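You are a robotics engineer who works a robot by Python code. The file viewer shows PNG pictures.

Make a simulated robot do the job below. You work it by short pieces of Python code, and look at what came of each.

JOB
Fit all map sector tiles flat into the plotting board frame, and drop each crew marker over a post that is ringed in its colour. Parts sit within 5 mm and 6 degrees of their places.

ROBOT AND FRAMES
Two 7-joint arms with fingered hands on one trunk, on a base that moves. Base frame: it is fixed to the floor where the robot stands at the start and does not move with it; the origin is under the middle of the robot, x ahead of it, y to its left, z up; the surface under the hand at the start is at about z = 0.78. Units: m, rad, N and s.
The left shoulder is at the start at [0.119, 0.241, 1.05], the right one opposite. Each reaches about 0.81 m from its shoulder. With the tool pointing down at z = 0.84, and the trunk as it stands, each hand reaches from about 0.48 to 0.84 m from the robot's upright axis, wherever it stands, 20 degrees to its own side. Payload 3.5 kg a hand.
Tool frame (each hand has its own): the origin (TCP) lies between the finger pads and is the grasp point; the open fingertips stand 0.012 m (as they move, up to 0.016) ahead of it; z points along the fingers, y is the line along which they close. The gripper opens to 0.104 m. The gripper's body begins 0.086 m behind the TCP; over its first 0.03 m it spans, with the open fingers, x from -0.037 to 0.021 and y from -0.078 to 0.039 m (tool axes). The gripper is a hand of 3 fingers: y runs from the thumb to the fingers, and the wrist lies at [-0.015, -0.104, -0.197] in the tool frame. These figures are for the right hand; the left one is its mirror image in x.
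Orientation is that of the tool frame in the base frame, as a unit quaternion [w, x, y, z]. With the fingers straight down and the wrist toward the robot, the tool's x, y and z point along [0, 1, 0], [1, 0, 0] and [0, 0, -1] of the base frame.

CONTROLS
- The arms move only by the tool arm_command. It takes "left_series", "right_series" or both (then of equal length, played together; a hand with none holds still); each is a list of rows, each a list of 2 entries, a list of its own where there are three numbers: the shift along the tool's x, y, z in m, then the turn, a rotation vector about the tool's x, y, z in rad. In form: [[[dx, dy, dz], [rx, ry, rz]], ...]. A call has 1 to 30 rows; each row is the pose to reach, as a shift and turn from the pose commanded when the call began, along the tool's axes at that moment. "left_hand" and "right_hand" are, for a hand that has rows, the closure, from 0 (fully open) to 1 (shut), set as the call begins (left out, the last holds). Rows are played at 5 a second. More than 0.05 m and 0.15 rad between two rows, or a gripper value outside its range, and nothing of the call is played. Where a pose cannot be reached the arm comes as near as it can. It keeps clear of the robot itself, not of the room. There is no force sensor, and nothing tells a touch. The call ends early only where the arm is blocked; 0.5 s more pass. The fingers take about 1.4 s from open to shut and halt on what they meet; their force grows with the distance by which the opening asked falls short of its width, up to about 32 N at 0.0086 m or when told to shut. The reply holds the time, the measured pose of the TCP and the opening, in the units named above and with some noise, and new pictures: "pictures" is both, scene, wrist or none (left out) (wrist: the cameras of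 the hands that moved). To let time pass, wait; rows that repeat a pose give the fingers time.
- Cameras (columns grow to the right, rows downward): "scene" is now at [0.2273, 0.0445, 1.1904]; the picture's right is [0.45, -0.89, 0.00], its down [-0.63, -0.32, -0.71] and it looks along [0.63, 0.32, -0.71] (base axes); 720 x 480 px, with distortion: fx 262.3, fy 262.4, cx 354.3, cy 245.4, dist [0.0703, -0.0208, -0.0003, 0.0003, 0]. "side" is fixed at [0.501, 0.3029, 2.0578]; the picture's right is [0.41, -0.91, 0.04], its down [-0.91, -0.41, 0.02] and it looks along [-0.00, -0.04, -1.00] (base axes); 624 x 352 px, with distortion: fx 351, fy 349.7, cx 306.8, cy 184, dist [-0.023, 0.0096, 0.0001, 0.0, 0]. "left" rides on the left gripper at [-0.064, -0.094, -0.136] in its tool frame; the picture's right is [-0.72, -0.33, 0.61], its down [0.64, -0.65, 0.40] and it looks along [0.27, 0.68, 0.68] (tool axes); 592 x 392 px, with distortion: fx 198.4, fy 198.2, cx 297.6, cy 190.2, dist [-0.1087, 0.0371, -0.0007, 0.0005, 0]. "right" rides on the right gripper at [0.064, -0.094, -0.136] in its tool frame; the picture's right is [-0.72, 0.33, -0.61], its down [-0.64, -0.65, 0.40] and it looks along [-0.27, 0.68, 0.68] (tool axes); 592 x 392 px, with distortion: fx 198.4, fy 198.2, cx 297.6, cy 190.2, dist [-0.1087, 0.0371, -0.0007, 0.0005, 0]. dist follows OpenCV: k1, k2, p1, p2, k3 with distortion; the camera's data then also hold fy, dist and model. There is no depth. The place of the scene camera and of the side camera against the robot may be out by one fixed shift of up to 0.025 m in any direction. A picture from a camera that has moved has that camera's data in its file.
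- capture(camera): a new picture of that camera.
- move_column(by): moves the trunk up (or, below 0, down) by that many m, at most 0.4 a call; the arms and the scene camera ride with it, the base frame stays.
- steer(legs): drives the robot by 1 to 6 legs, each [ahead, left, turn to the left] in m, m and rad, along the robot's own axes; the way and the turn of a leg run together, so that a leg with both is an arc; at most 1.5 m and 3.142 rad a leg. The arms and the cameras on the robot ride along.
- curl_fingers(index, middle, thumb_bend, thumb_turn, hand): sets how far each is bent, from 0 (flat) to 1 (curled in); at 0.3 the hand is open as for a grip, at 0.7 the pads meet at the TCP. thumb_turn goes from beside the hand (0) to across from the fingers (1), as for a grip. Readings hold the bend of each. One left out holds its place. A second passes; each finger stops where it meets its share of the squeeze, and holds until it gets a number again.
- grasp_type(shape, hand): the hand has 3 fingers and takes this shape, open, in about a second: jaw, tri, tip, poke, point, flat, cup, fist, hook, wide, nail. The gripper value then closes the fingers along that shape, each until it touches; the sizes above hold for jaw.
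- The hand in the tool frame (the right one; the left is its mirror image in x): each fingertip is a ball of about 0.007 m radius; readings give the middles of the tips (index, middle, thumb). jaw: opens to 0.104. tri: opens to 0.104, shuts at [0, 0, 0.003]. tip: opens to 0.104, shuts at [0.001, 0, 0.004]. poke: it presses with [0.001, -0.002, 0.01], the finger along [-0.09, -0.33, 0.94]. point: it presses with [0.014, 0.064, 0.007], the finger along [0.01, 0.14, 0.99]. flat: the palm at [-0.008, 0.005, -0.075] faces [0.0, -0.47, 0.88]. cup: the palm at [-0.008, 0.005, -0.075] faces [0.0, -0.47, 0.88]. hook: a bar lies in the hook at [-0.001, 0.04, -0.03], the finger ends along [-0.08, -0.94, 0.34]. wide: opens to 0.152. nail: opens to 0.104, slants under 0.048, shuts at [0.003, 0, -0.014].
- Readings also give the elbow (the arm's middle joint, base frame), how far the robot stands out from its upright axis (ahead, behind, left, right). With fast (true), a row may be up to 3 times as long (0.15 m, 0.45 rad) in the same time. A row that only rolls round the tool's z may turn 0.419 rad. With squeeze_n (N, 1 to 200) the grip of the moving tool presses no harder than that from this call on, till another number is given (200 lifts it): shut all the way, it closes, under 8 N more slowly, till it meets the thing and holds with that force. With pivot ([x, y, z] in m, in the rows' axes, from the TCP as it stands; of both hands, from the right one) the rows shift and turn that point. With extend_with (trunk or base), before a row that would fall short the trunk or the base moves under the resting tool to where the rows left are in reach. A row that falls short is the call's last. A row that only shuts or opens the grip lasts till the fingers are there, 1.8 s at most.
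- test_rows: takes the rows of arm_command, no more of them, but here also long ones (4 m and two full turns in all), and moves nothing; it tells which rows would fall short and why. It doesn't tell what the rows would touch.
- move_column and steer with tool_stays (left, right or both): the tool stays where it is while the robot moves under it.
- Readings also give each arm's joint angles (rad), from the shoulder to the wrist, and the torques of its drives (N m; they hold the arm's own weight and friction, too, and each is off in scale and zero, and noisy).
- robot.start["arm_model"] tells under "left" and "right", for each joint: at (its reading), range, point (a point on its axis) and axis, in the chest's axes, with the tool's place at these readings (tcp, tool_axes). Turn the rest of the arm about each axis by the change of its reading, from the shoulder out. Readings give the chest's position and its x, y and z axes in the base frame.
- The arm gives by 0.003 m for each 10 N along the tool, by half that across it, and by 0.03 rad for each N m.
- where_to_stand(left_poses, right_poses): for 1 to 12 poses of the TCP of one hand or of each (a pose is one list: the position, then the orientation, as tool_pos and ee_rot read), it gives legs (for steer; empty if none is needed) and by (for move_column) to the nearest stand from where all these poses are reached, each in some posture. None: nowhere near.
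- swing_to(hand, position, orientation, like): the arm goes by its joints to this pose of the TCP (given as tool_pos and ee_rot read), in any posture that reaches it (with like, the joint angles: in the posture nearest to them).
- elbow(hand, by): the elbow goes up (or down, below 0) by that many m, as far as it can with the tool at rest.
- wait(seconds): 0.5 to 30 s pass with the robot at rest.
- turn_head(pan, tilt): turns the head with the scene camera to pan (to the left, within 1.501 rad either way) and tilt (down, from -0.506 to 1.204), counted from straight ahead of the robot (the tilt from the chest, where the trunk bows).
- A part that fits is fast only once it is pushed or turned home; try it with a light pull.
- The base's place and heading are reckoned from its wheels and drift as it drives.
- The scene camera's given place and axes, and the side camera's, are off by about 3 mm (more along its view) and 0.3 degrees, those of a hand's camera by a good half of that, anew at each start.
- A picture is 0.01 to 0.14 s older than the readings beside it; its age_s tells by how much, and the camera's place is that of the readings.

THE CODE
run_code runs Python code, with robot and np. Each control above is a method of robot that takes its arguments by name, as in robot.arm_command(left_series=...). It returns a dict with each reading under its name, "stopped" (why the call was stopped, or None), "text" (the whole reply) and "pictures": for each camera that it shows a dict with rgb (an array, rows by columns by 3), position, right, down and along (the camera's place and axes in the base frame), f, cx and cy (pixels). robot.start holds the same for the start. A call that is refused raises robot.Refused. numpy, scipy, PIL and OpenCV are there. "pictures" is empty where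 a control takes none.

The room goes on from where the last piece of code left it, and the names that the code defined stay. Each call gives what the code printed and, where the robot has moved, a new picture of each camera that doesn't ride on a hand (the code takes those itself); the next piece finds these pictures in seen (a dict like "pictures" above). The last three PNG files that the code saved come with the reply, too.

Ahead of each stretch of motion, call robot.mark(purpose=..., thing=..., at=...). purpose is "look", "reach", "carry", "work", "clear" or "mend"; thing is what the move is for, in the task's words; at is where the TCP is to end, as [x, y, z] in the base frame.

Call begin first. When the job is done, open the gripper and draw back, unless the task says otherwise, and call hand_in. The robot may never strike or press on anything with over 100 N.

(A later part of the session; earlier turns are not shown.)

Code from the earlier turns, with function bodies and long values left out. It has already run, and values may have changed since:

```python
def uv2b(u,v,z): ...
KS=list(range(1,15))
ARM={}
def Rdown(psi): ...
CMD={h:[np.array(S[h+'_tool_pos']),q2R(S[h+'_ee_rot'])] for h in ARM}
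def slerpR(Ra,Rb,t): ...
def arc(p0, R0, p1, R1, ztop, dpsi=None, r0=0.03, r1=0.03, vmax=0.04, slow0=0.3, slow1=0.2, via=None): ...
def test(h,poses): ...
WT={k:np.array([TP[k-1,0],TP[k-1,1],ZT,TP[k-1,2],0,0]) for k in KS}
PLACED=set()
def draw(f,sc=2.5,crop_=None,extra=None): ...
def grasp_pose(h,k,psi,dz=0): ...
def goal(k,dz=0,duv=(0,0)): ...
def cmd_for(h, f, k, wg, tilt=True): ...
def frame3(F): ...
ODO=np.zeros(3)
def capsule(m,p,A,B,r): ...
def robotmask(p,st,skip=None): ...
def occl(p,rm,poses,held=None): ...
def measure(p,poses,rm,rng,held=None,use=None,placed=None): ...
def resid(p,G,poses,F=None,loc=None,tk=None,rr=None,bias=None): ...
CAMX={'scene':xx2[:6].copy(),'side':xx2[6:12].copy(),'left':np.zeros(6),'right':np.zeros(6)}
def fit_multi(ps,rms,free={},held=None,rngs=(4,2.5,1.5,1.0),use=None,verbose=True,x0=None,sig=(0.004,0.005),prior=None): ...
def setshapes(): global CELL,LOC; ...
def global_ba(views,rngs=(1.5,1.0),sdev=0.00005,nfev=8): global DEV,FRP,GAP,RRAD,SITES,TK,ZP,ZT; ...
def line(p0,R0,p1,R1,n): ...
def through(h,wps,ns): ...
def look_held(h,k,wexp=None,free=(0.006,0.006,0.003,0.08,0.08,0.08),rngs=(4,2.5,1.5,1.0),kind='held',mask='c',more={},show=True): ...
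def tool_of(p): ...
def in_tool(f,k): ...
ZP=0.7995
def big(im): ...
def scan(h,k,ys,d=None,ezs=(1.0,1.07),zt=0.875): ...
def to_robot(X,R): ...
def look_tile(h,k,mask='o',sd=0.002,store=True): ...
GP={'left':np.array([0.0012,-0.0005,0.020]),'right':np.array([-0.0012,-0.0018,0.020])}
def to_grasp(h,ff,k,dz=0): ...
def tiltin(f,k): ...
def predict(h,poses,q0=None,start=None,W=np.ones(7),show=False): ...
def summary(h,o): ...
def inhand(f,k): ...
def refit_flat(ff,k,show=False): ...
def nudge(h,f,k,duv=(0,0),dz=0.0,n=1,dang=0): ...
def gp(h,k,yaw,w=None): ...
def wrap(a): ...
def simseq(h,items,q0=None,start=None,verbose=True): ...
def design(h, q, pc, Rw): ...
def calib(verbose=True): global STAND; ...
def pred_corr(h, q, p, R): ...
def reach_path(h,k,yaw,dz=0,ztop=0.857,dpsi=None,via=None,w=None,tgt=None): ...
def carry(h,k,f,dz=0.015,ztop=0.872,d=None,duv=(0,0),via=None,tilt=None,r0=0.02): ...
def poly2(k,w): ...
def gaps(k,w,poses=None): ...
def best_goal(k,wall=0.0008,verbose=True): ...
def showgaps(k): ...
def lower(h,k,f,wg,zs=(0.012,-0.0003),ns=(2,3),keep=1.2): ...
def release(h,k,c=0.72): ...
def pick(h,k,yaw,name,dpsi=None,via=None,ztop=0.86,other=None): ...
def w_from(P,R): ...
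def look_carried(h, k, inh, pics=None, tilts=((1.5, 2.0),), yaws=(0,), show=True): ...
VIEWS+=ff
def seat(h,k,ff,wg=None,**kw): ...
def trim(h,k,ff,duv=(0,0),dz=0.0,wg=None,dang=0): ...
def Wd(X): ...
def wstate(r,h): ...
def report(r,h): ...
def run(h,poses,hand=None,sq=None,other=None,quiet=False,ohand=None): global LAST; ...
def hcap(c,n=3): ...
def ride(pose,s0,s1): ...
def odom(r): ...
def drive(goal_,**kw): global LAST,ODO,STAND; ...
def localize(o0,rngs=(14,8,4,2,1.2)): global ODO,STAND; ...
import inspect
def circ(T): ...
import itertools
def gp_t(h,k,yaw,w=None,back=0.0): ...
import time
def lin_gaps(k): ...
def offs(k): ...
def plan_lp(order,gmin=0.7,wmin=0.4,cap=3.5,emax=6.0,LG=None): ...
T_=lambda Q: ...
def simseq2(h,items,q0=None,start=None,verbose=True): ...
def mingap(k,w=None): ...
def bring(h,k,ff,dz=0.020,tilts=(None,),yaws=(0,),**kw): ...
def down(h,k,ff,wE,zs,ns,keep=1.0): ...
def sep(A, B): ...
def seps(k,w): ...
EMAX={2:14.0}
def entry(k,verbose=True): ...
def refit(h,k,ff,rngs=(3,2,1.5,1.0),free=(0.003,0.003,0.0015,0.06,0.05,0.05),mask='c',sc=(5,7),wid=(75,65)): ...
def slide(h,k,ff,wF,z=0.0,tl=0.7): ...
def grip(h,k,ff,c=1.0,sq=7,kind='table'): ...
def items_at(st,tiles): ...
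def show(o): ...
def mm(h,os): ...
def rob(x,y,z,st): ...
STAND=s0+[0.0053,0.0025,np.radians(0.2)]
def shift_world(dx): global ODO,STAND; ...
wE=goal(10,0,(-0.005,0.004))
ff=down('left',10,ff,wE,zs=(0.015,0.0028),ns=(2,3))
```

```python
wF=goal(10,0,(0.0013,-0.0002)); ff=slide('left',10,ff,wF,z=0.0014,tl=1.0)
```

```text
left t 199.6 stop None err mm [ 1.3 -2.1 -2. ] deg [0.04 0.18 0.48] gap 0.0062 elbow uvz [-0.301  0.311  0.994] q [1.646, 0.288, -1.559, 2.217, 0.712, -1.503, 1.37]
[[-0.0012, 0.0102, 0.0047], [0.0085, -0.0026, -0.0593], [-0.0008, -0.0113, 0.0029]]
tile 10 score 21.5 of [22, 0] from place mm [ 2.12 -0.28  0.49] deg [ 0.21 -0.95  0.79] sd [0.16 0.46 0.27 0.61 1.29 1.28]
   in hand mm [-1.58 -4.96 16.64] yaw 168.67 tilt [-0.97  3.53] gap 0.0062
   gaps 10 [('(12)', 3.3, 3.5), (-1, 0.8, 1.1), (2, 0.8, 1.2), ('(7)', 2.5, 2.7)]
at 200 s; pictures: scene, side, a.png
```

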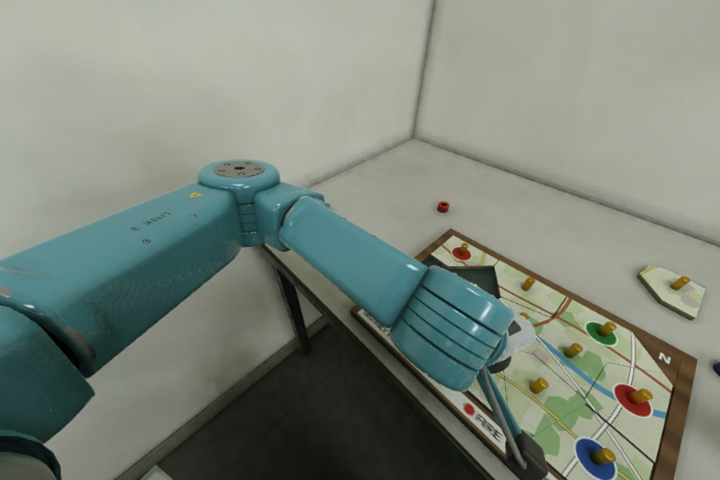

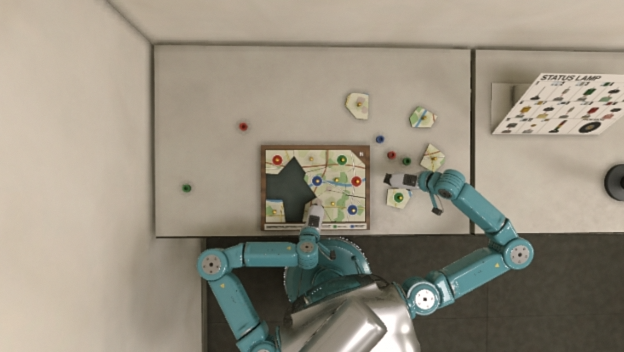

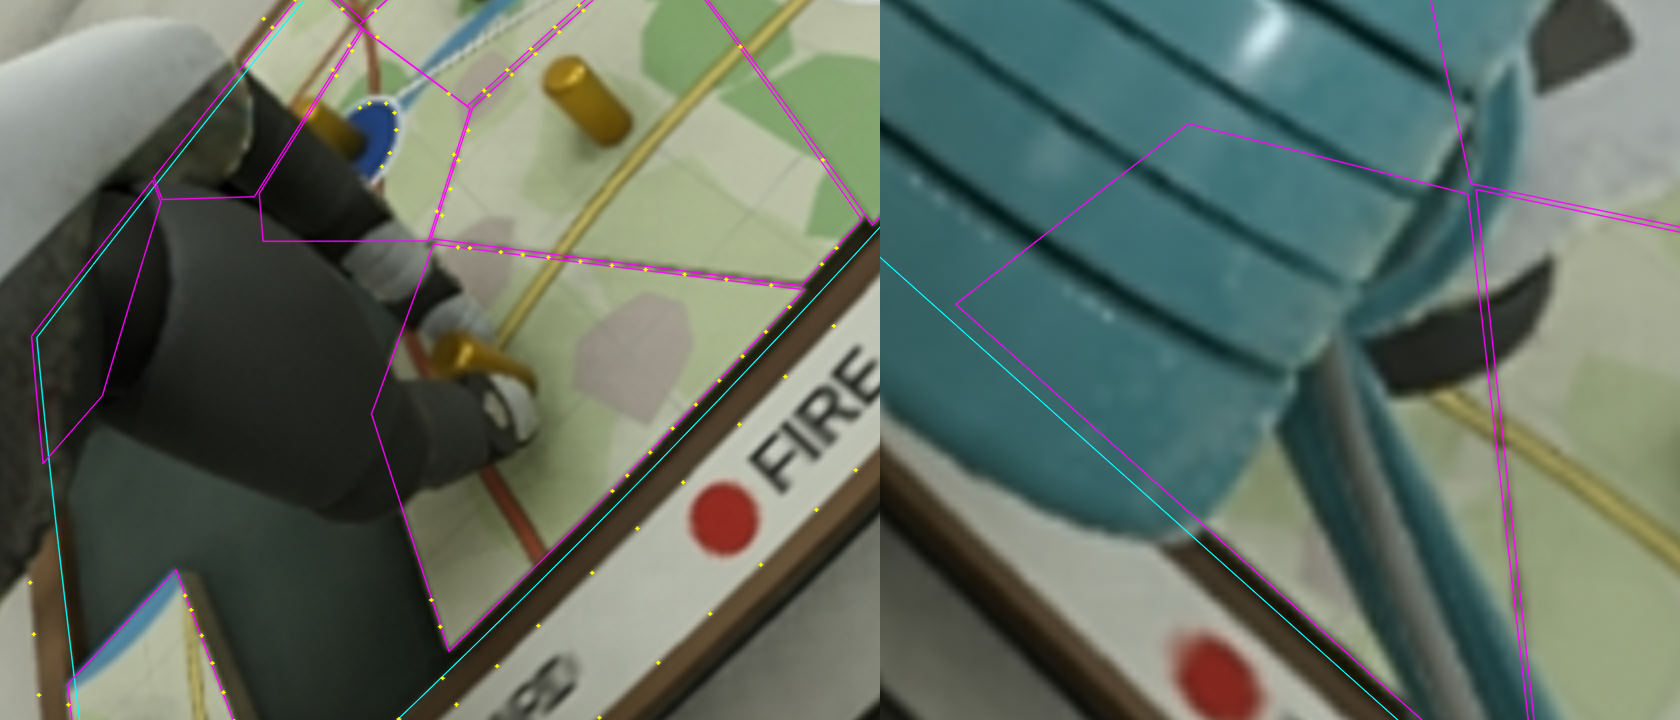

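```python
ff=release('left',10); _=entry(12)
for y in (0,10,20):
    pk=(uv2b(-0.41,0.54,0.89),Rdown(np.radians(y))); pl=arc(*CMD['left'],*pk,0.875,r0=0.016,via=[uv2b(-0.2,0.54,0.875)]); print(y,summary('left',predict('left',pl)))
for y in (95,105,115): simseq2('right',[dict(k=12,yaw=y,vc=[uv2b(0.15,0.54,0.872)]),dict(k=11,yaw=100),dict(k=7,yaw=70),dict(k=6,yaw=-15,d=182)][:1 if y!=105 else 4])
```

```text
left n 285 held 18 med 0.72 cam mm [ 2.7 -1.2  0.1] deg [-0.11  0.03 -0.05]
scene n 185 held 0 med 0.68 cam mm [-5.  -6.6  2.3] deg [ 0.25  0.15 -0.06]
tile 10 from place mm [ 2.09 -0.64  0.25] deg [-0.45 -0.01  0.02] sd [0.08 0.14 0.19 0.12 0.06 0.06] in tool [-1.5 -5.4 16.6]
   neighbour 2 seen moved [ 0.03 -0.46] 0.3
   gaps 10 [('(12)', 3.6, 3.1), (-1, 0.9, 0.1), (2, 1.7, 0.5), ('(7)', 3.2, 2.8)]
final [ 0.8 -0.8  0. ] entry [ 0.5  5.2 -0.1] room 3.5 seps {10: 3.5, 14: 3.5} {10: 2.1, 14: 3.0}
0 margin 0.28 (j4 row 1/15) q4min 1.21 |q6|min 1.08 q2max 0.91 elbow z 1.002..1.035 u -0.42..-0.30 wrist u -0.47 qend [ 1.73  0.89 -1.23  1.21  1.72 -1.2  -0.51]
10 margin 0.28 (j4 row 1/15) q4min 1.33 |q6|min 1.09 q2max 0.94 elbow z 1.002..1.036 u -0.43..-0.30 wrist u -0.45 qend [ 1.74  0.93 -1.26  1.33  1.6  -1.14 -0.25]
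20 margin 0.28 (j4 row 1/15) q4min 1.42 |q6|min 1.11 q2max 0.96 elbow z 1.002..1.037 u -0.43..-0.30 wrist u -0.43 qend [ 1.74  0.96 -1.28  1.42  1.47 -1.11  0.02]
 reach 12 95 margin 0.19 (j4 row 3/6) q4min 2.16 |q6|min 0.80 q2max 1.87 elbow z 1.056..1.063 u 0.59..0.61 wrist u 0.39 qend [ 1.63  1.85 -1.57  2.31  1.82 -0.8  -0.58]
 carry 12 190 margin 0.19 (j4 row 1/17) q4min 1.33 |q6|min 0.85 q2max 1.87 elbow z 1.007..1.007 u 0.22..0.61 wrist u -0.05 qend [ 1.7   0.16 -1.47  1.33  2.04 -1.48 -1.39]
 reach 12 105 margin 0.26 (j4 row 3/6) q4min 2.14 |q6|min 0.88 q2max 1.82 elbow z 1.055..1.060 u 0.59..0.60 wrist u 0.39 qend [ 1.64  1.81 -1.56  2.25  1.95 -0.88 -0.81]
 carry 12 200 margin 0.26 (j4 row 1/17) q4min 1.25 |q6|min 0.93 q2max 1.82 elbow z 1.012..1.012 u 0.20..0.60 wrist u -0.07 qend [ 1.72  0.1  -1.49  1.25  2.07 -1.59 -1.55]
 reach 11 100 margin 0.40 (j6 row 0/18) q4min 1.25 |q6|min 1.19 q2max 1.57 elbow z 1.020..1.046 u 0.20..0.58 wrist u -0.07 qend [ 1.59  1.56 -1.46  1.41  2.22 -1.19 -1.29]
 carry 11 82 margin 0.53 (j4 row 9/18) q4min 1.41 |q6|min 1.02 q2max 1.57 elbow z 1.016..1.016 u 0.31..0.58 wrist u 0.03 qend [ 1.73  0.45 -1.52  1.68  1.07 -1.04  0.67]
 reach 7 70 margin 0.71 (j4 row 5/18) q4min 0.93 |q6|min 1.00 q2max 1.22 elbow z 1.021..1.021 u 0.31..0.52 wrist u 0.03 qend [ 1.61  1.15 -1.33  0.93  1.93 -1.04 -0.8 ]
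 carry 7 43 margin 0.33 (j6 row 15/18) q4min 0.94 |q6|min 1.02 q2max 1.29 elbow z 1.017..1.017 u 0.28..0.53 wrist u 0.01 qend [ 1.74  0.35 -1.58  2.02  0.81 -1.64  1.66]
 reach 6 -15 margin 0.31 (j6 row 2/14) q4min 0.81 |q6|min 1.45 q2max 0.58 elbow z 1.023..1.023 u 0.28..0.35 wrist u 0.01 qend [ 1.75  0.41 -1.52  0.81  0.85 -1.45  1.5 ]
 carry 6 167 margin 0.36 (j2 row 27/28) q4min 0.79 |q6|min 1.06 q2max 0.69 elbow z 1.006..1.006 u 0.17..0.38 wrist u -0.08 qend [ 1.68 -0.04 -1.31  0.79  1.89 -1.48 -1.35]
 reach 12 115 margin 0.32 (j4 row 3/6) q4min 2.13 |q6|min 0.98 q2max 1.77 elbow z 1.055..1.057 u 0.59..0.60 wrist u 0.39 qend [ 1.63  1.76 -1.55  2.18  2.04 -0.98 -1.01]
 carry 12 210 margin 0.28 (j6 row 14/17) q4min 1.17 |q6|min 1.03 q2max 1.76 elbow z 1.015..1.015 u 0.19..0.60 wrist u -0.09 qend [ 1.73  0.04 -1.5   1.17  2.07 -1.69 -1.71]
at 201 s; pictures: scene, side, a.png
```

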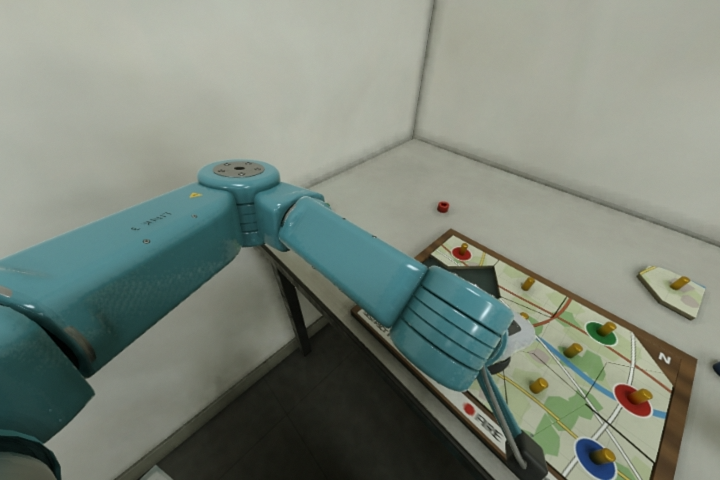

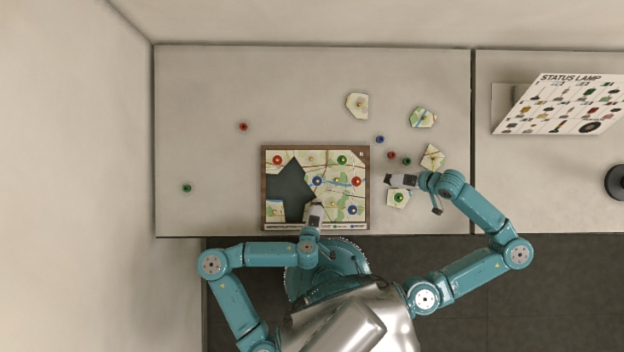

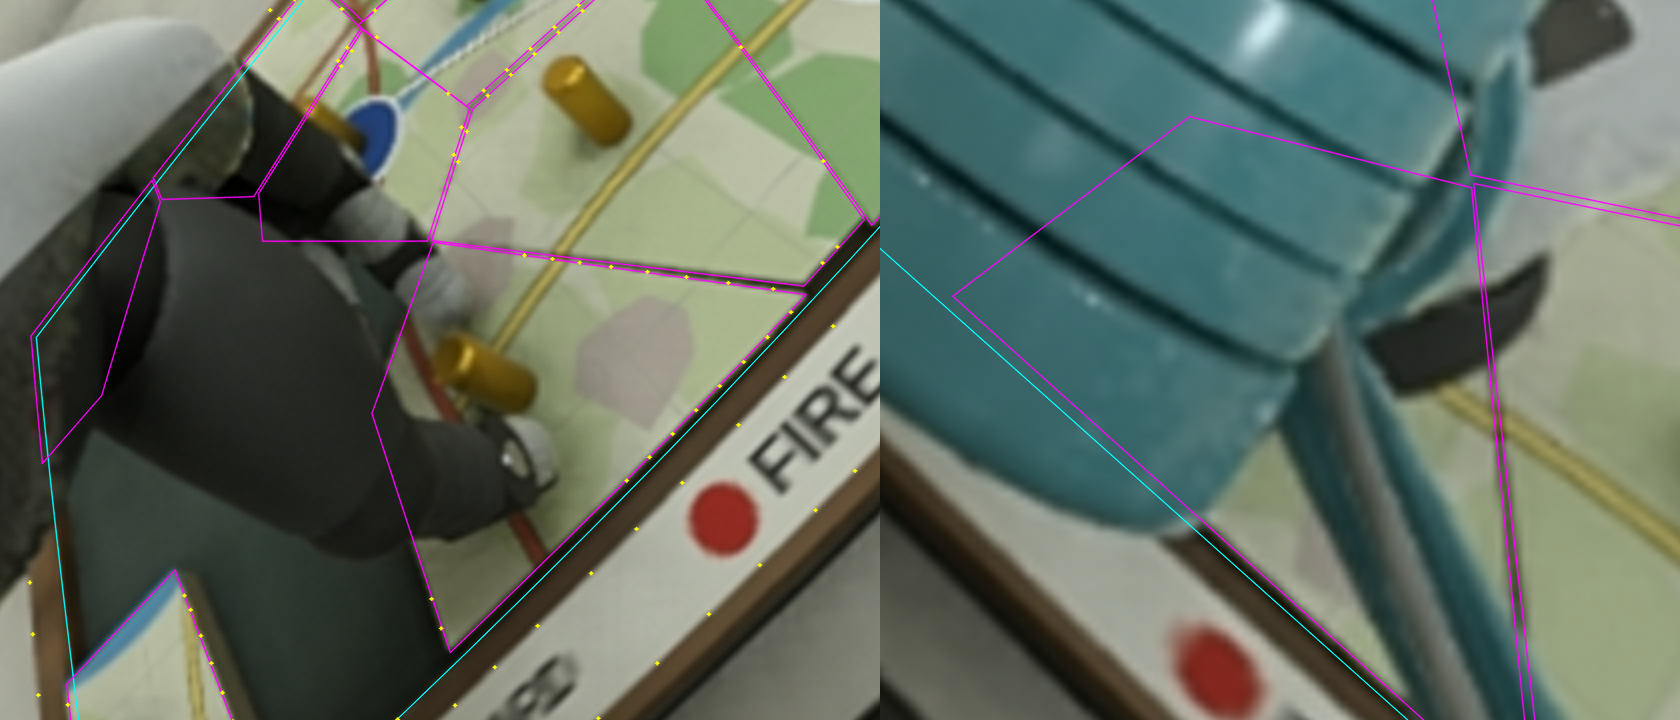

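```python
def stretch(h,path,n):
    P_=[tuple(CMD[h])]+list(path); out=[]
    for s in np.linspace(0,len(path),n+1)[1:]:
        i=min(int(s),len(path)-1); t=s-i; out.append((P_[i][0]+(P_[i+1][0]-P_[i][0])*t,slerpR(P_[i][1],P_[i+1][1],t)))
    return out
def pick(h,k,yaw,name,dpsi=None,via=None,ztop=0.86,other=None):
    calib(False); path=reach_path(h,k,yaw,ztop=ztop,dpsi=None if dpsi is None else np.radians(dpsi),via=via); tt=test(h,path); assert tt.startswith('every'),tt
    if other is not None and len(other)>len(path): path=stretch(h,path,len(other))
    robot.mark(purpose='reach',thing=f'map sector tile {k} ({name})',at=[float(x) for x in path[-1][0]])
    run(h,path,hand=0.72,other=other); ff=look_tile(h,k,'o'); e=in_tool(ff[0],k)[0]-GP[h]
    if np.abs(e).max()>0.007: print('far off',e); return ff
    return grip(h,k,ff)
pk=(uv2b(-0.41,0.54,0.89),Rdown(np.radians(15))); pl=arc(*CMD['left'],*pk,0.875,r0=0.016,via=[uv2b(-0.2,0.54,0.875)]); assert test('left',pl).startswith('every')
ff=pick('right',12,102,'green ring',other=pl)
```

```text
reach 12 6 corr [-0.2  3.7  0.1] margin 0.24 (j4 row 3/6) q4min 2.15 |q6|min 0.86 q2max 1.85 elbow z 1.055..1.062 u 0.59..0.60 wrist u 0.39 qend [ 1.64  1.83 -1.57  2.27  1.92 -0.86 -0.76]
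right t 204.7 stop None err mm [ 2.5  2.7 -1.2] deg [ 0.03 -0.34  0.32] gap 0.0308 elbow uvz [0.604 0.284 1.063] q [1.599, 1.824, -1.543, 2.257, 1.922, -0.845, -0.773]
right n 162 held 0 med 0.68 cam mm [0.9 4.8 0.8] deg [ 0.23  0.01 -0.14]
scene n 331 held 0 med 0.72 cam mm [-5.2 -7.6  1.5] deg [0.32 0.08 0.  ]
tile update mm [-0.4 -0.1] -0.0 post in tool [ 5.9 -5.8 16.4] tool - cmd [ 3.1  6.4 -0.5]
right n 156 held 26 med 0.58 cam mm [0.7 3.7 0.6] deg [ 0.3  -0.05 -0.07]
scene n 332 held 0 med 0.76 cam mm [-5.3 -7.6  1.5] deg [0.33 0.08 0.01]
tile 12 from place mm [386.91  43.76  -8.39] deg [-94.67  -0.01   0.01] sd [0.09 0.08 0.11 0.14 0.06 0.06] in tool [ 1.2 -6.1 17.8]
right t 207.0 stop None err mm [ 1.2  3.9 -0.6] deg [ 0.03 -0.34  0.32] gap 0.0088 elbow uvz [0.601 0.285 1.067] q [1.597, 1.836, -1.539, 2.276, 1.916, -0.843, -0.764]
[[0.0011, 0.0092, 0.0046], [-0.0087, -0.0029, -0.0512], [0.0002, -0.0126, 0.0035]] [0.68, 0.96, 0.65, 1.0]
right n 165 held 31 med 0.55 cam mm [0.8 3.6 0.6] deg [ 0.31 -0.05 -0.07]
scene n 332 held 0 med 0.73 cam mm [-5.2 -7.7  1.5] deg [0.33 0.08 0.01]
tile 12 from place mm [387.42  44.05  -8.32] deg [-96.21  -0.46   0.24] sd [0.11 0.11 0.17 0.14 0.37 0.15] in tool [ 0.9 -6.4 17.6]
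   moved [0.5 0.3 0.1] [-1.54 -0.45  0.22]
   in hand mm [ 0.94 -6.43 17.62] yaw -6.06 tilt [-0.87  0.05] gap 0.0088
at 207 s; pictures: scene, side, a.png
```

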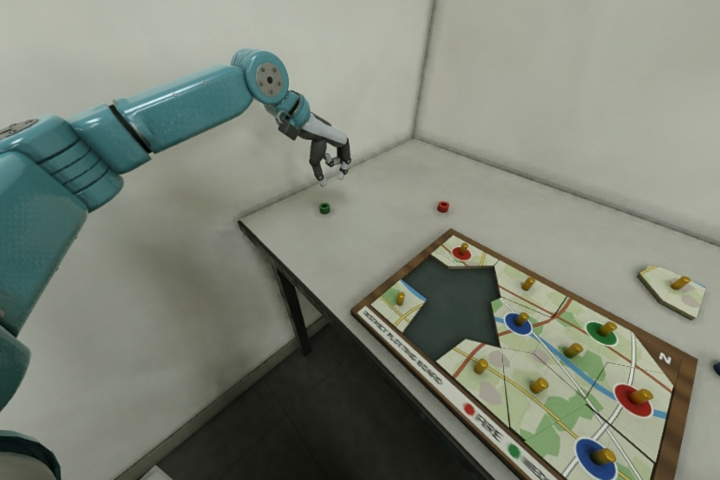

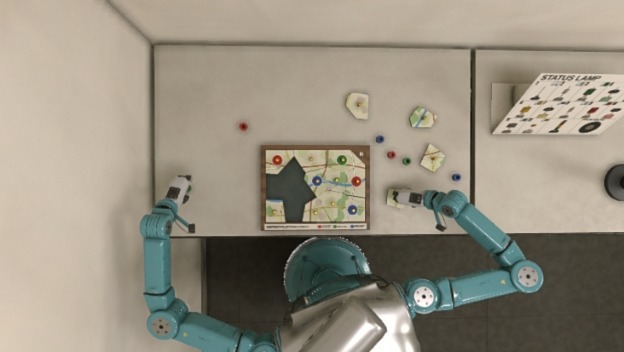

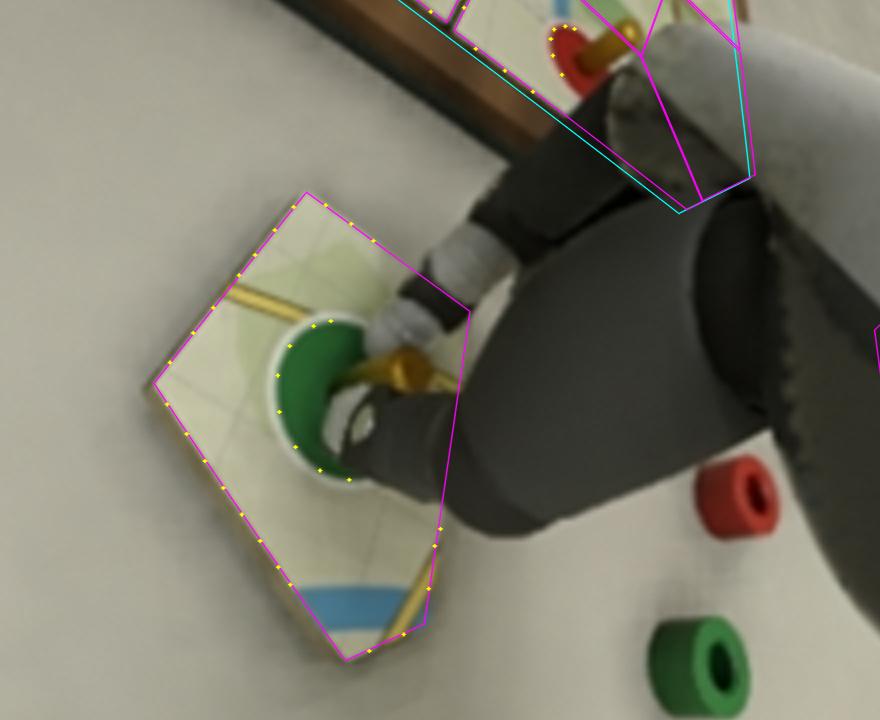

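```python
EMAX[12]=8.0
ff=bring('right',12,ff,via=[uv2b(0.15,0.54,0.874)],tilts=((-0.7,1.0),),yaws=(-3,0,3))
```

```text
final [ 0.8 -0.8  0. ] entry [ 0.5  5.6 -0. ] room 3.5 seps {10: 3.5, 14: 3.5} {10: 2.1, 14: 3.0}
carry 12 18 corr [-6.6  1.2  0.9] margin 0.22 (j4 row 1/18) q4min 1.27 |q6|min 0.89 q2max 1.87 elbow z 1.017..1.017 u 0.21..0.60 wrist u -0.06 qend [ 1.73  0.13 -1.44  1.27  2.07 -1.61 -1.53]
right t 211.0 stop None err mm [-0.1  0.7 -2.1] deg [-0.02 -0.46  0.29] gap 0.0087 elbow uvz [0.211 0.51  1.018] q [1.733, 0.127, -1.452, 1.265, 2.066, -1.607, -1.532]
[[0.0011, 0.0092, 0.0046], [-0.0081, -0.0035, -0.0579], [0.0002, -0.0126, 0.0035]] [0.69, 1.0, 0.65, 1.0]
   start (-0.7, 1.0) -3 score 30.9 [ 0.1  0.6 -0.5]
   start (-0.7, 1.0) 0 score 30.9 [ 0.1  0.6 -0.5]
   start (-0.7, 1.0) 3 score 30.9 [ 0.1  0.6 -0.5]
tile 12 score 30.9 of [26, 17] from place mm [ 3.04  5.33 18.97] deg [-0.07  0.62 -0.53] sd [0.08 0.11 0.17 0.17 0.26 0.37]
   in hand mm [ 1.59 -6.96 15.81] yaw -5.84 tilt [-1.31  0.39] gap 0.0087
   gaps 12 [(10, 1.1, 1.5), ('(7)', -4.8, -4.9), ('(6)', -1.0, -1.0), (14, 6.0, 6.1), (-1, 6.6, 6.5)]
at 211 s; pictures: scene, side, a.png
```

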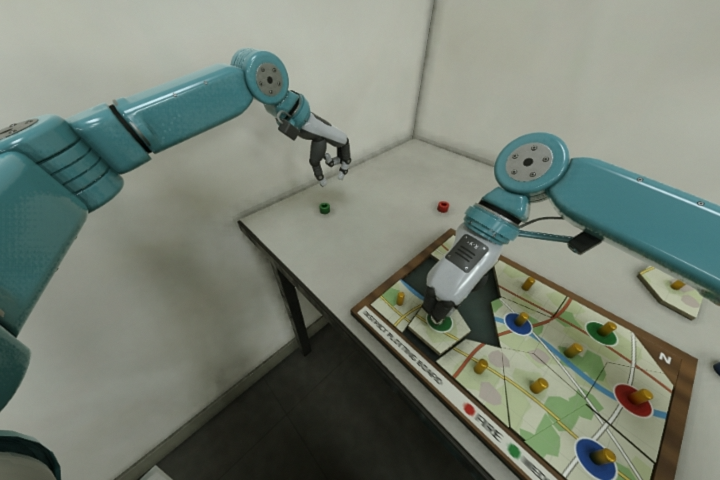

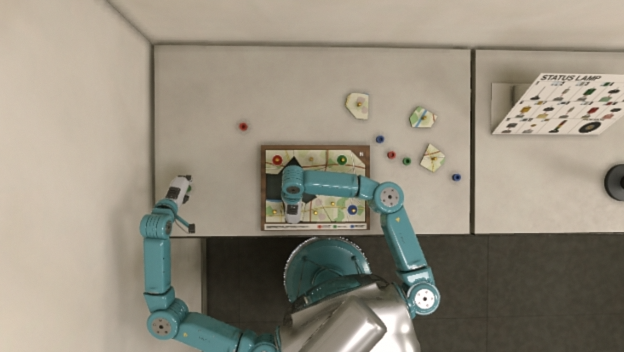

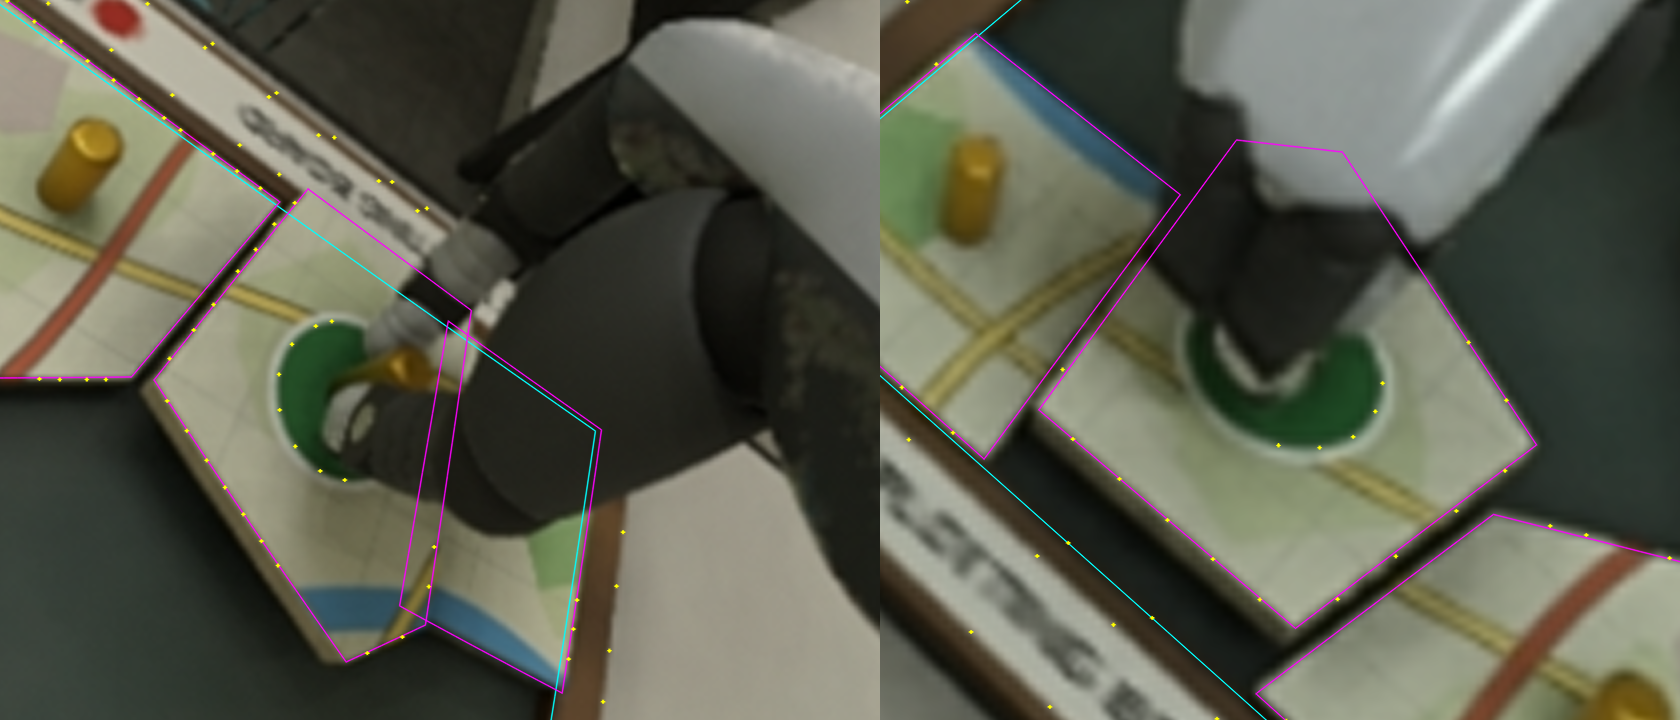

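```python
wF,wE,c=entry(12); ff=down('right',12,ff,wE,zs=(0.0155,0.003),ns=(2,3))
if mingap(12)>0.3 and WT[12][2]-ZP<0.0055: ff=slide('right',12,ff,goal(12,0,(0.0008,-0.0004)),z=0.0016,tl=1.0)
```

```text
final [ 0.8 -0.8  0. ] entry [ 0.5  5.6 -0. ] room 3.5 seps {10: 3.5, 14: 3.5} {10: 2.1, 14: 3.0}
right t 212.5 stop None err mm [-1.1  1.2  0.2] deg [-0.02 -0.46  0.12] gap 0.0087 elbow uvz [0.206 0.509 1.012] q [1.705, 0.113, -1.461, 1.239, 2.042, -1.593, -1.555]
[[0.0011, 0.0092, 0.0046], [-0.0081, -0.0035, -0.0579], [0.0002, -0.0126, 0.0035]]
tile 12 score 41.1 of [29, 17] from place mm [-0.56  6.17  3.08] deg [-0.15  0.59 -0.56] sd [0.06 0.07 0.12 0.13 0.15 0.27]
   in hand mm [ 1.21 -6.79 16.47] yaw -5.75 tilt [-1.3   0.29] gap 0.0087
   gaps 12 [(10, 4.8, 5.2), ('(7)', -3.9, -4.1), ('(6)', -3.9, -3.9), (14, 2.6, 2.6), (-1, 7.4, 7.3)]
right t 213.4 stop None err mm [ 1.9  2.1 -0.8] deg [-0.02 -0.46 -0.03] gap 0.0087 elbow uvz [0.21  0.508 1.008] q [1.702, 0.126, -1.461, 1.274, 2.04, -1.583, -1.536]
[[0.0011, 0.0092, 0.0046], [-0.0081, -0.0035, -0.0579], [0.0002, -0.0126, 0.0035]]
tile 12 score 44.2 of [29, 18] from place mm [1.74 1.21 2.35] deg [-0.36  0.84 -0.34] sd [0.06 0.06 0.1  0.13 0.13 0.19]
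   in hand mm [ 1.12 -6.78 16.57] yaw -5.53 tilt [-1.03  0.42] gap 0.0087
   gaps 12 [(10, 1.8, 1.9), ('(7)', -0.4, -0.9), ('(6)', 1.5, 1.4), (14, 4.4, 4.1), (-1, 2.6, 2.2)]
at 213 s; pictures: scene, side, a.png
```

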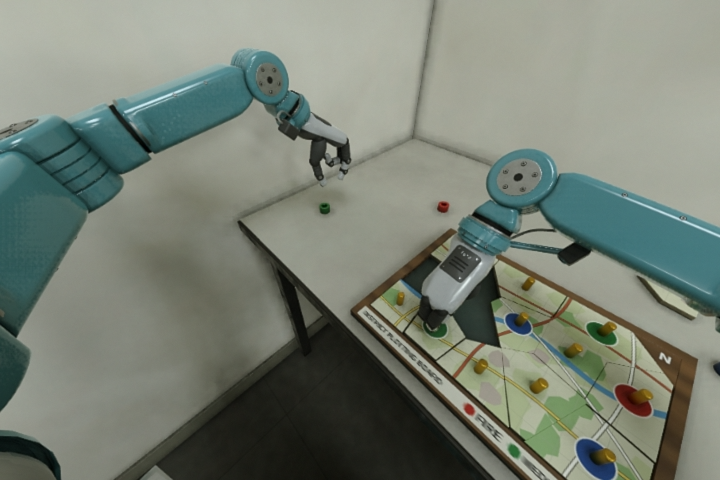

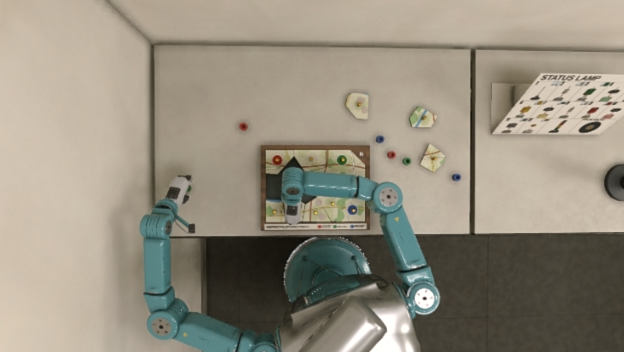

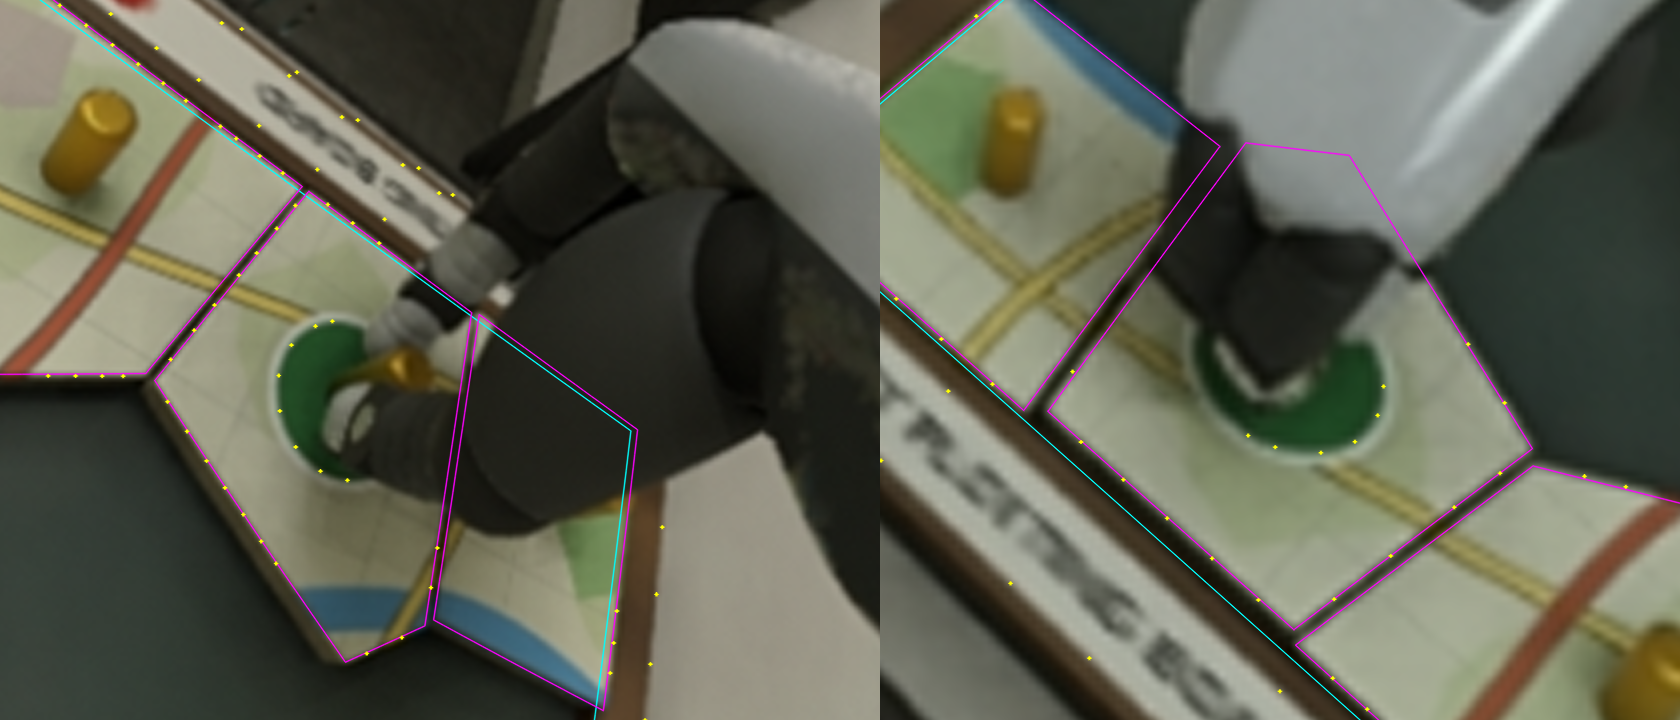

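```python
wF=goal(12,0,(0.0002,-0.0009)); ff=slide('right',12,ff,wF,z=0.0008,tl=0.7)
d=WT[12]-wF
if np.linalg.norm(d[:2])<0.0011 and d[1]<0.0007 and abs(wrap(d[3]))<0.014 and d[2]<0.002: ff=release('right',12)
```

```text
right t 214.0 stop None err mm [ 2.9  2.6 -0.7] deg [ 0.27 -0.37  0.13] gap 0.0087 elbow uvz [0.209 0.51  1.005] q [1.695, 0.119, -1.459, 1.267, 2.04, -1.585, -1.548]
[[0.0011, 0.0092, 0.0046], [-0.0081, -0.0035, -0.0579], [0.0002, -0.0126, 0.0035]]
tile 12 score 42.9 of [30, 18] from place mm [-0.18 -0.72  0.41] deg [ 0.34  0.45 -0.28] sd [0.06 0.07 0.11 0.13 0.15 0.25]
   in hand mm [ 1.2 -6.8 16.6] yaw -5.74 tilt [-1.36  0.51] gap 0.0087
   gaps 12 [(10, 2.9, 3.8), ('(7)', 1.8, 2.2), ('(6)', 1.6, 1.7), (14, 1.7, 2.4), (-1, 0.3, 0.7)]
right n 124 held 23 med 0.52 cam mm [-4.8 -1.6  0.6] deg [ 0.03  0.41 -0.07]
scene n 265 held 17 med 0.83 cam mm [-6.  -5.5  1.6] deg [ 0.14  0.03 -0.1 ]
tile 12 from place mm [-0.91 -0.5  -0.03] deg [ 0.41 -0.01 -0.  ] sd [0.11 0.08 0.11 0.13 0.05 0.06] in tool [ 1.2 -6.6 15.7]
   neighbour 10 seen moved [-0.79  0.31] -0.16
   neighbour 14 seen moved [-0.49 -0.01] 0.27
   gaps 12 [(10, 2.7, 3.8), ('(7)', 1.9, 2.4), ('(6)', 1.0, 1.1), (14, 1.6, 2.0), (-1, 0.5, 0.9)]
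at 216 s; pictures: scene, side, a.png
```

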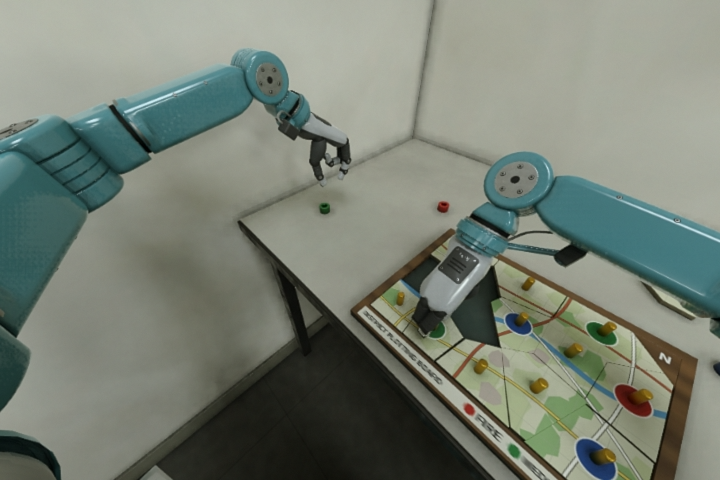

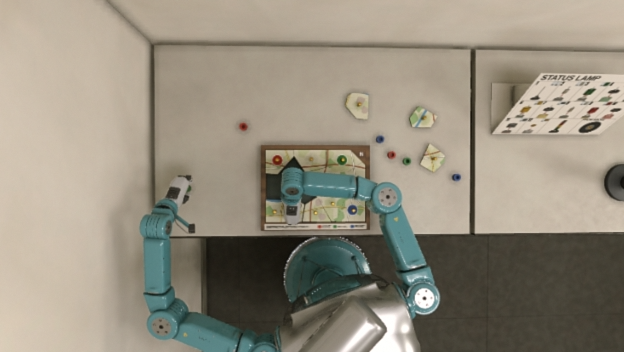

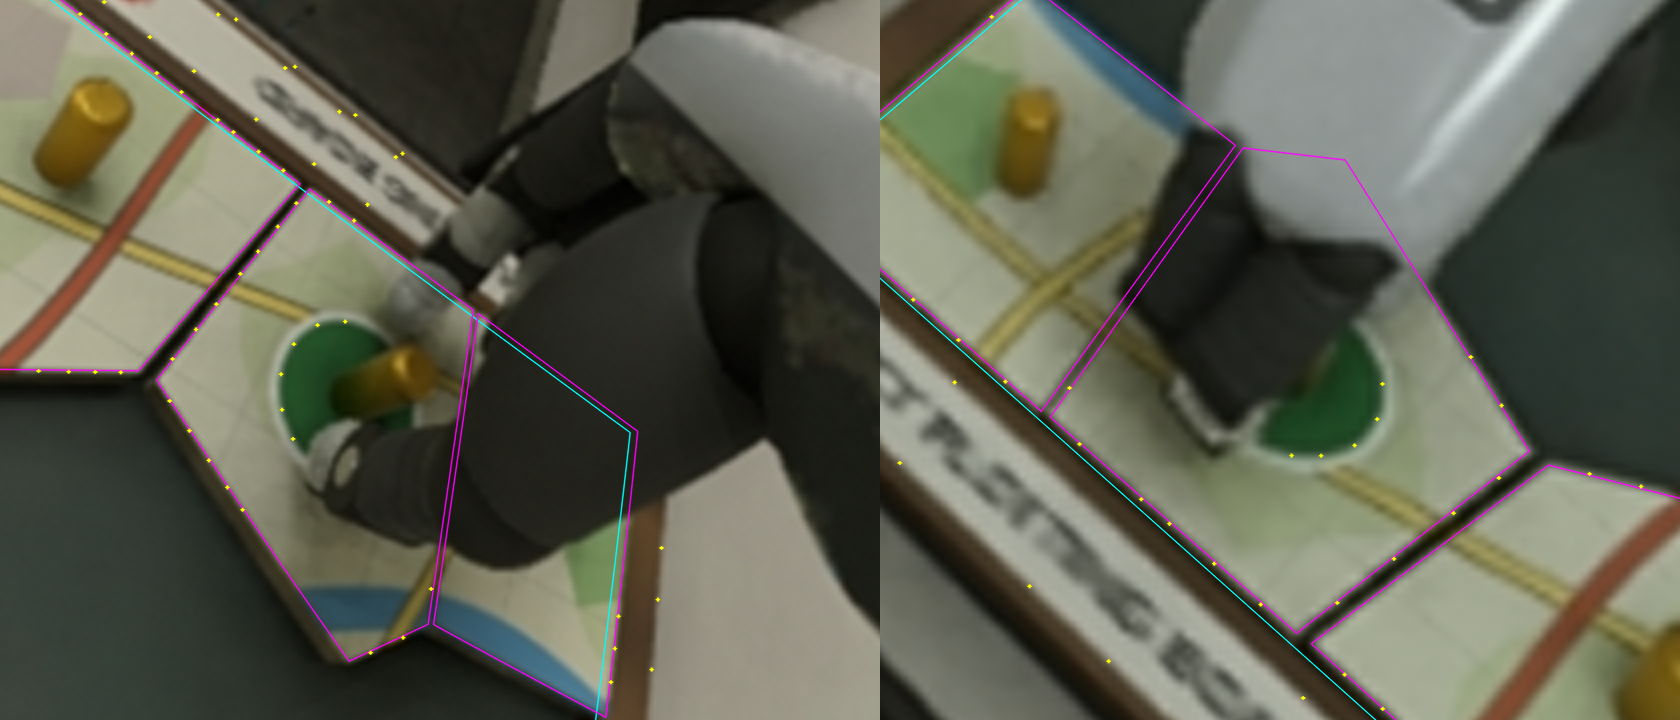

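```python
for f in VIEWS:
    if f['p0']['cam']=='scene' and f['p0'].get('stand',np.zeros(3))[2]>0.5 and 'xp' not in f: f['xp']=np.array([-0.0052,-0.0075,0.0016,0.0056,0.0015,0.])
t0=time.time(); print(len(VIEWS)); global_ba(VIEWS,(1.2,),nfev=3); print(time.time()-t0)
for k in PLACED: print(k,offs(k).round(2),end=' '); showgaps(k)
rest=[k for k in KS if k not in PLACED]; LG={k:lin_gaps(k) for k in rest}
for o in itertools.permutations(rest):
    s=plan_lp(list(o),LG=LG,emax=10,gmin=0.4,wmin=0.3); print(o,[(s[1][k][0].round(1).tolist(),float(round(s[1][k][2],2))) for k in o])
```

```text
182
med [0.59, 0.72, 0.52, 0.86, 0.59, 0.5, 0.69, 0.65, 0.41, 0.6, 0.51, 0.61, 0.34, 0.62, 0.26, 0.57, 0.31, 0.58, 0.32, 0.62, 0.62, 0.6, 0.57, 0.44, 0.63, 0.42, 0.58, 0.45, 0.51, 0.45, 0.54, 0.47, 0.5, 0.43, 0.52, 0.42, 0.52, 0.42, 0.48, 0.46, 0.53, 0.37, 0.52, 0.49, 0.48, 0.5, 0.5, 0.45, 0.56, 0.41, 0.53, 0.49, 0.5, 0.91, 0.54, 0.54, 0.57, 0.47, 0.55, 0.43, 0.41, 0.41, 0.43, 0.57, 0.43, 0.64, 0.52, 0.62, 0.54, 0.5, 0.53, 0.47, 0.5, 0.45, 0.47, 0.55, 0.44, 0.47, 0.72, 0.48, 0.44, 0.51, 0.49, 0.43, 0.48, 0.34, 0.55, 0.41, 0.54, 0.44, 0.46, 0.42, 0.46, 0.37, 0.54, 0.41, 1.01, 0.55, 0.93, 0.59, 0.6, 0.46, 0.71, 0.44, 0.6, 0.45, 0.63, 0.43, 0.66, 0.51, 0.59, 0.5, 0.54, 0.49, 0.62, 0.45, 0.57, 0.44, 0.49, 0.48, 0.52, 0.45, 0.7, 0.47, 0.55, 0.45, 0.67, 0.48, 0.59, 0.54, 0.3, 0.52, 0.61, 0.51, 0.64, 0.52, 0.46, 0.53, 0.62, 0.51, 0.95, 0.56, 0.69, 0.55, 0.64, 0.56, 0.52, 0.56, 0.51, 0.56, 0.56, 0.62, 0.67, 0.62, 0.58, 0.54, 0.8, 0.51, 0.21, 0.48, 0.66, 0.41, 0.66, 0.48, 0.66, 0.48, 0.81, 0.51, 0.71, 0.53, 0.61, 0.54, 0.75, 0.51, 0.55, 0.54, 0.61, 0.5, 0.56, 0.54, 0.53, 0.58] 
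F [-0.1615  0.411   0.0023  0.3601  0.2607  0.0546  0.7965  0.0176  0.0175  0.0314  0.0173  0.7986 -0.0045  0.3649 -0.0276 -0.0076] gap [1.1415 1.5251] [0.0281 0.0432] z [0.7914 0.0096 0.7995 0.0187] bias [ 0.1273 -0.0944  0.1836  0.2082]
inset mm 0.8307969537829388
85.96018767356873
1 [ 1.24  0.71 -0.46]    gaps 1 [('(11)', 2.2, 2.0), ('(7)', 2.8, 2.2), (2, 1.7, 1.3), (5, 1.0, 0.0), (3, 2.5, 1.9)]
2 [1.48 0.54 0.03]    gaps 2 [(1, 1.3, 1.7), (10, 1.2, 2.5), (-1, 2.1, 2.1), (4, 0.7, 0.1), (13, 0.8, 0.8), (5, 2.9, 2.6)]
3 [-0.85  1.17  0.01]    gaps 3 [(8, 1.6, 1.6), ('(11)', 1.1, 1.1), (1, 1.8, 2.5), (9, 2.3, 2.4), (-4, 0.3, 0.4)]
4 [ 0.03 -1.16  0.36]    gaps 4 [(-2, 1.2, 1.8), (13, 3.1, 3.3), (2, 0.1, 0.7), (-1, -0.0, 0.7)]
5 [0.61 2.3  0.24]    gaps 5 [(13, 1.5, 1.5), (9, -0.2, 0.3), (1, -0.0, 1.0), (2, 2.6, 2.9)]
8 [-1.29  0.44  0.09]    gaps 8 [('(11)', 2.3, 2.5), (3, 1.6, 1.6), (-4, 1.0, 1.2), (-5, 0.2, 0.3), ('(6)', 1.4, 1.5)]
9 [ 0.39  1.16 -0.08]    gaps 9 [(-4, 0.4, 0.3), (3, 2.4, 2.3), (5, 0.2, -0.2), (13, 1.8, 1.4), (-3, 0.5, 0.4)]
10 [ 1.38 -0.6  -0.69]    gaps 10 [(12, 3.9, 2.6), (-1, 1.5, 0.2), (2, 2.5, 1.3), ('(7)', 2.8, 2.2)]
12 [-0.96 -0.82  0.45]    gaps 12 [(10, 2.6, 3.9), ('(7)', 2.1, 2.6), ('(6)', 1.1, 1.2), (14, 1.1, 1.8), (-1, 0.5, 0.9)]
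13 [0.83 0.78 0.26]    gaps 13 [(-2, 0.4, 1.0), (-3, 0.5, 0.5), (9, 1.4, 1.8), (5, 1.5, 1.5), (2, 0.8, 0.8), (4, 3.3, 3.1)]
14 [-1.21 -1.31 -0.01]    gaps 14 [(-1, 0.2, 0.2), (12, 1.8, 1.1), ('(6)', 2.5, 2.5), (-5, 0.3, 0.3)]
(6, 7, 11) [([-1.2, -1.8, 0.0], 1.3), ([0.1, -1.4, -0.0], 2.12), ([-0.0, -0.0, 0.0], 2.18)]
(6, 11, 7) [([-1.2, -1.8, 0.0], 1.3), ([-0.8, 0.6, 0.0], 2.18), ([-0.0, -0.0, -0.0], 2.12)]
(7, 6, 11) [([-0.0, -1.4, -0.0], 3.5), ([-1.2, -1.8, 0.0], 1.3), ([-0.0, -0.0, 0.0], 2.18)]
(7, 11, 6) [([0.2, -2.0, 0.0], 3.5), ([0.3, -0.0, 0.0], 2.44), ([-0.0, -0.0, 0.1], 1.31)]
(11, 6, 7) [([-0.6, 1.0, -0.0], 3.5), ([-1.1, -0.0, 0.1], 1.31), ([-0.0, -0.0, -0.0], 2.17)]
(11, 7, 6) [([-0.6, 2.2, -0.0], 3.5), ([0.0, -0.0, -0.0], 2.39), ([-0.0, -0.0, 0.1], 1.31)]
at 216 s; pictures: none, as the robot has not moved
```

```python
ORDER=[11,7,6]; EMAX[11]=10.; GP['right']=np.array([0.0016,-0.0052,0.017])
ff=pick('right',11,100,'arrow-shaped',via=[uv2b(0.2,0.58,0.86)])
```

```text
reach 11 19 corr [-0.2  4.3  0.7] margin 0.40 (j6 row 1/19) q4min 1.28 |q6|min 1.19 q2max 1.58 elbow z 1.015..1.046 u 0.21..0.58 wrist u -0.06 qend [ 1.55  1.57 -1.42  1.4   2.22 -1.19 -1.3 ]
right t 219.8 stop None err mm [2.8 4.6 2.1] deg [ 0.14 -0.33  0.25] gap 0.0287 elbow uvz [0.574 0.358 1.044] q [1.473, 1.56, -1.33, 1.401, 2.215, -1.197, -1.3]
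right n 87 held 0 med 0.7 cam mm [2.1 4.6 0.7] deg [ 0.15 -0.03 -0.1 ]
scene n 362 held 0 med 0.65 cam mm [-5.4 -7.   1.5] deg [ 0.28  0.05 -0.05]
tile update mm [0.3 0.5] -0.08 post in tool [ 5.4 -8.3 18.8] tool - cmd [3.5 8.  2.5]
right n 74 held 16 med 0.6 cam mm [1.5 3.5 1.2] deg [ 0.24 -0.07  0.01]
scene n 305 held 0 med 0.6 cam mm [-5.4 -7.   1.6] deg [ 0.27  0.06 -0.05]
tile 11 from place mm [516.71  52.64  -8.08] deg [17.66 -0.01  0.01] sd [0.2  0.34 0.1  0.21 0.06 0.06] in tool [ 1.5 -5.5 16.6]
right t 222.1 stop None err mm [1.2 5.2 0.2] deg [ 0.03 -0.34  0.36] gap 0.0082 elbow uvz [0.582 0.357 1.044] q [1.466, 1.576, -1.335, 1.417, 2.222, -1.185, -1.306]
[[0.0004, 0.0085, 0.0043], [-0.0089, -0.0037, -0.053], [0.0002, -0.0132, 0.0022]] [0.67, 0.97, 0.66, 1.0]
right n 76 held 18 med 0.54 cam mm [1.5 3.4 1.1] deg [ 0.23 -0.07 -0.02]
scene n 305 held 0 med 0.61 cam mm [-5.4 -7.   1.6] deg [ 0.27  0.06 -0.05]
tile 11 from place mm [516.6   52.18  -7.43] deg [19.53 -0.61  0.19] sd [0.24 0.41 0.27 0.31 0.53 0.2 ] in tool [ 2.2 -5.7 16. ]
   moved [-0.1 -0.5  0.7] [ 1.87 -0.6   0.18]
   in hand mm [ 2.22 -5.67 16.05] yaw -123.79 tilt [-0.99  0.06] gap 0.0082
at 222 s; pictures: scene, side, a.png
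```

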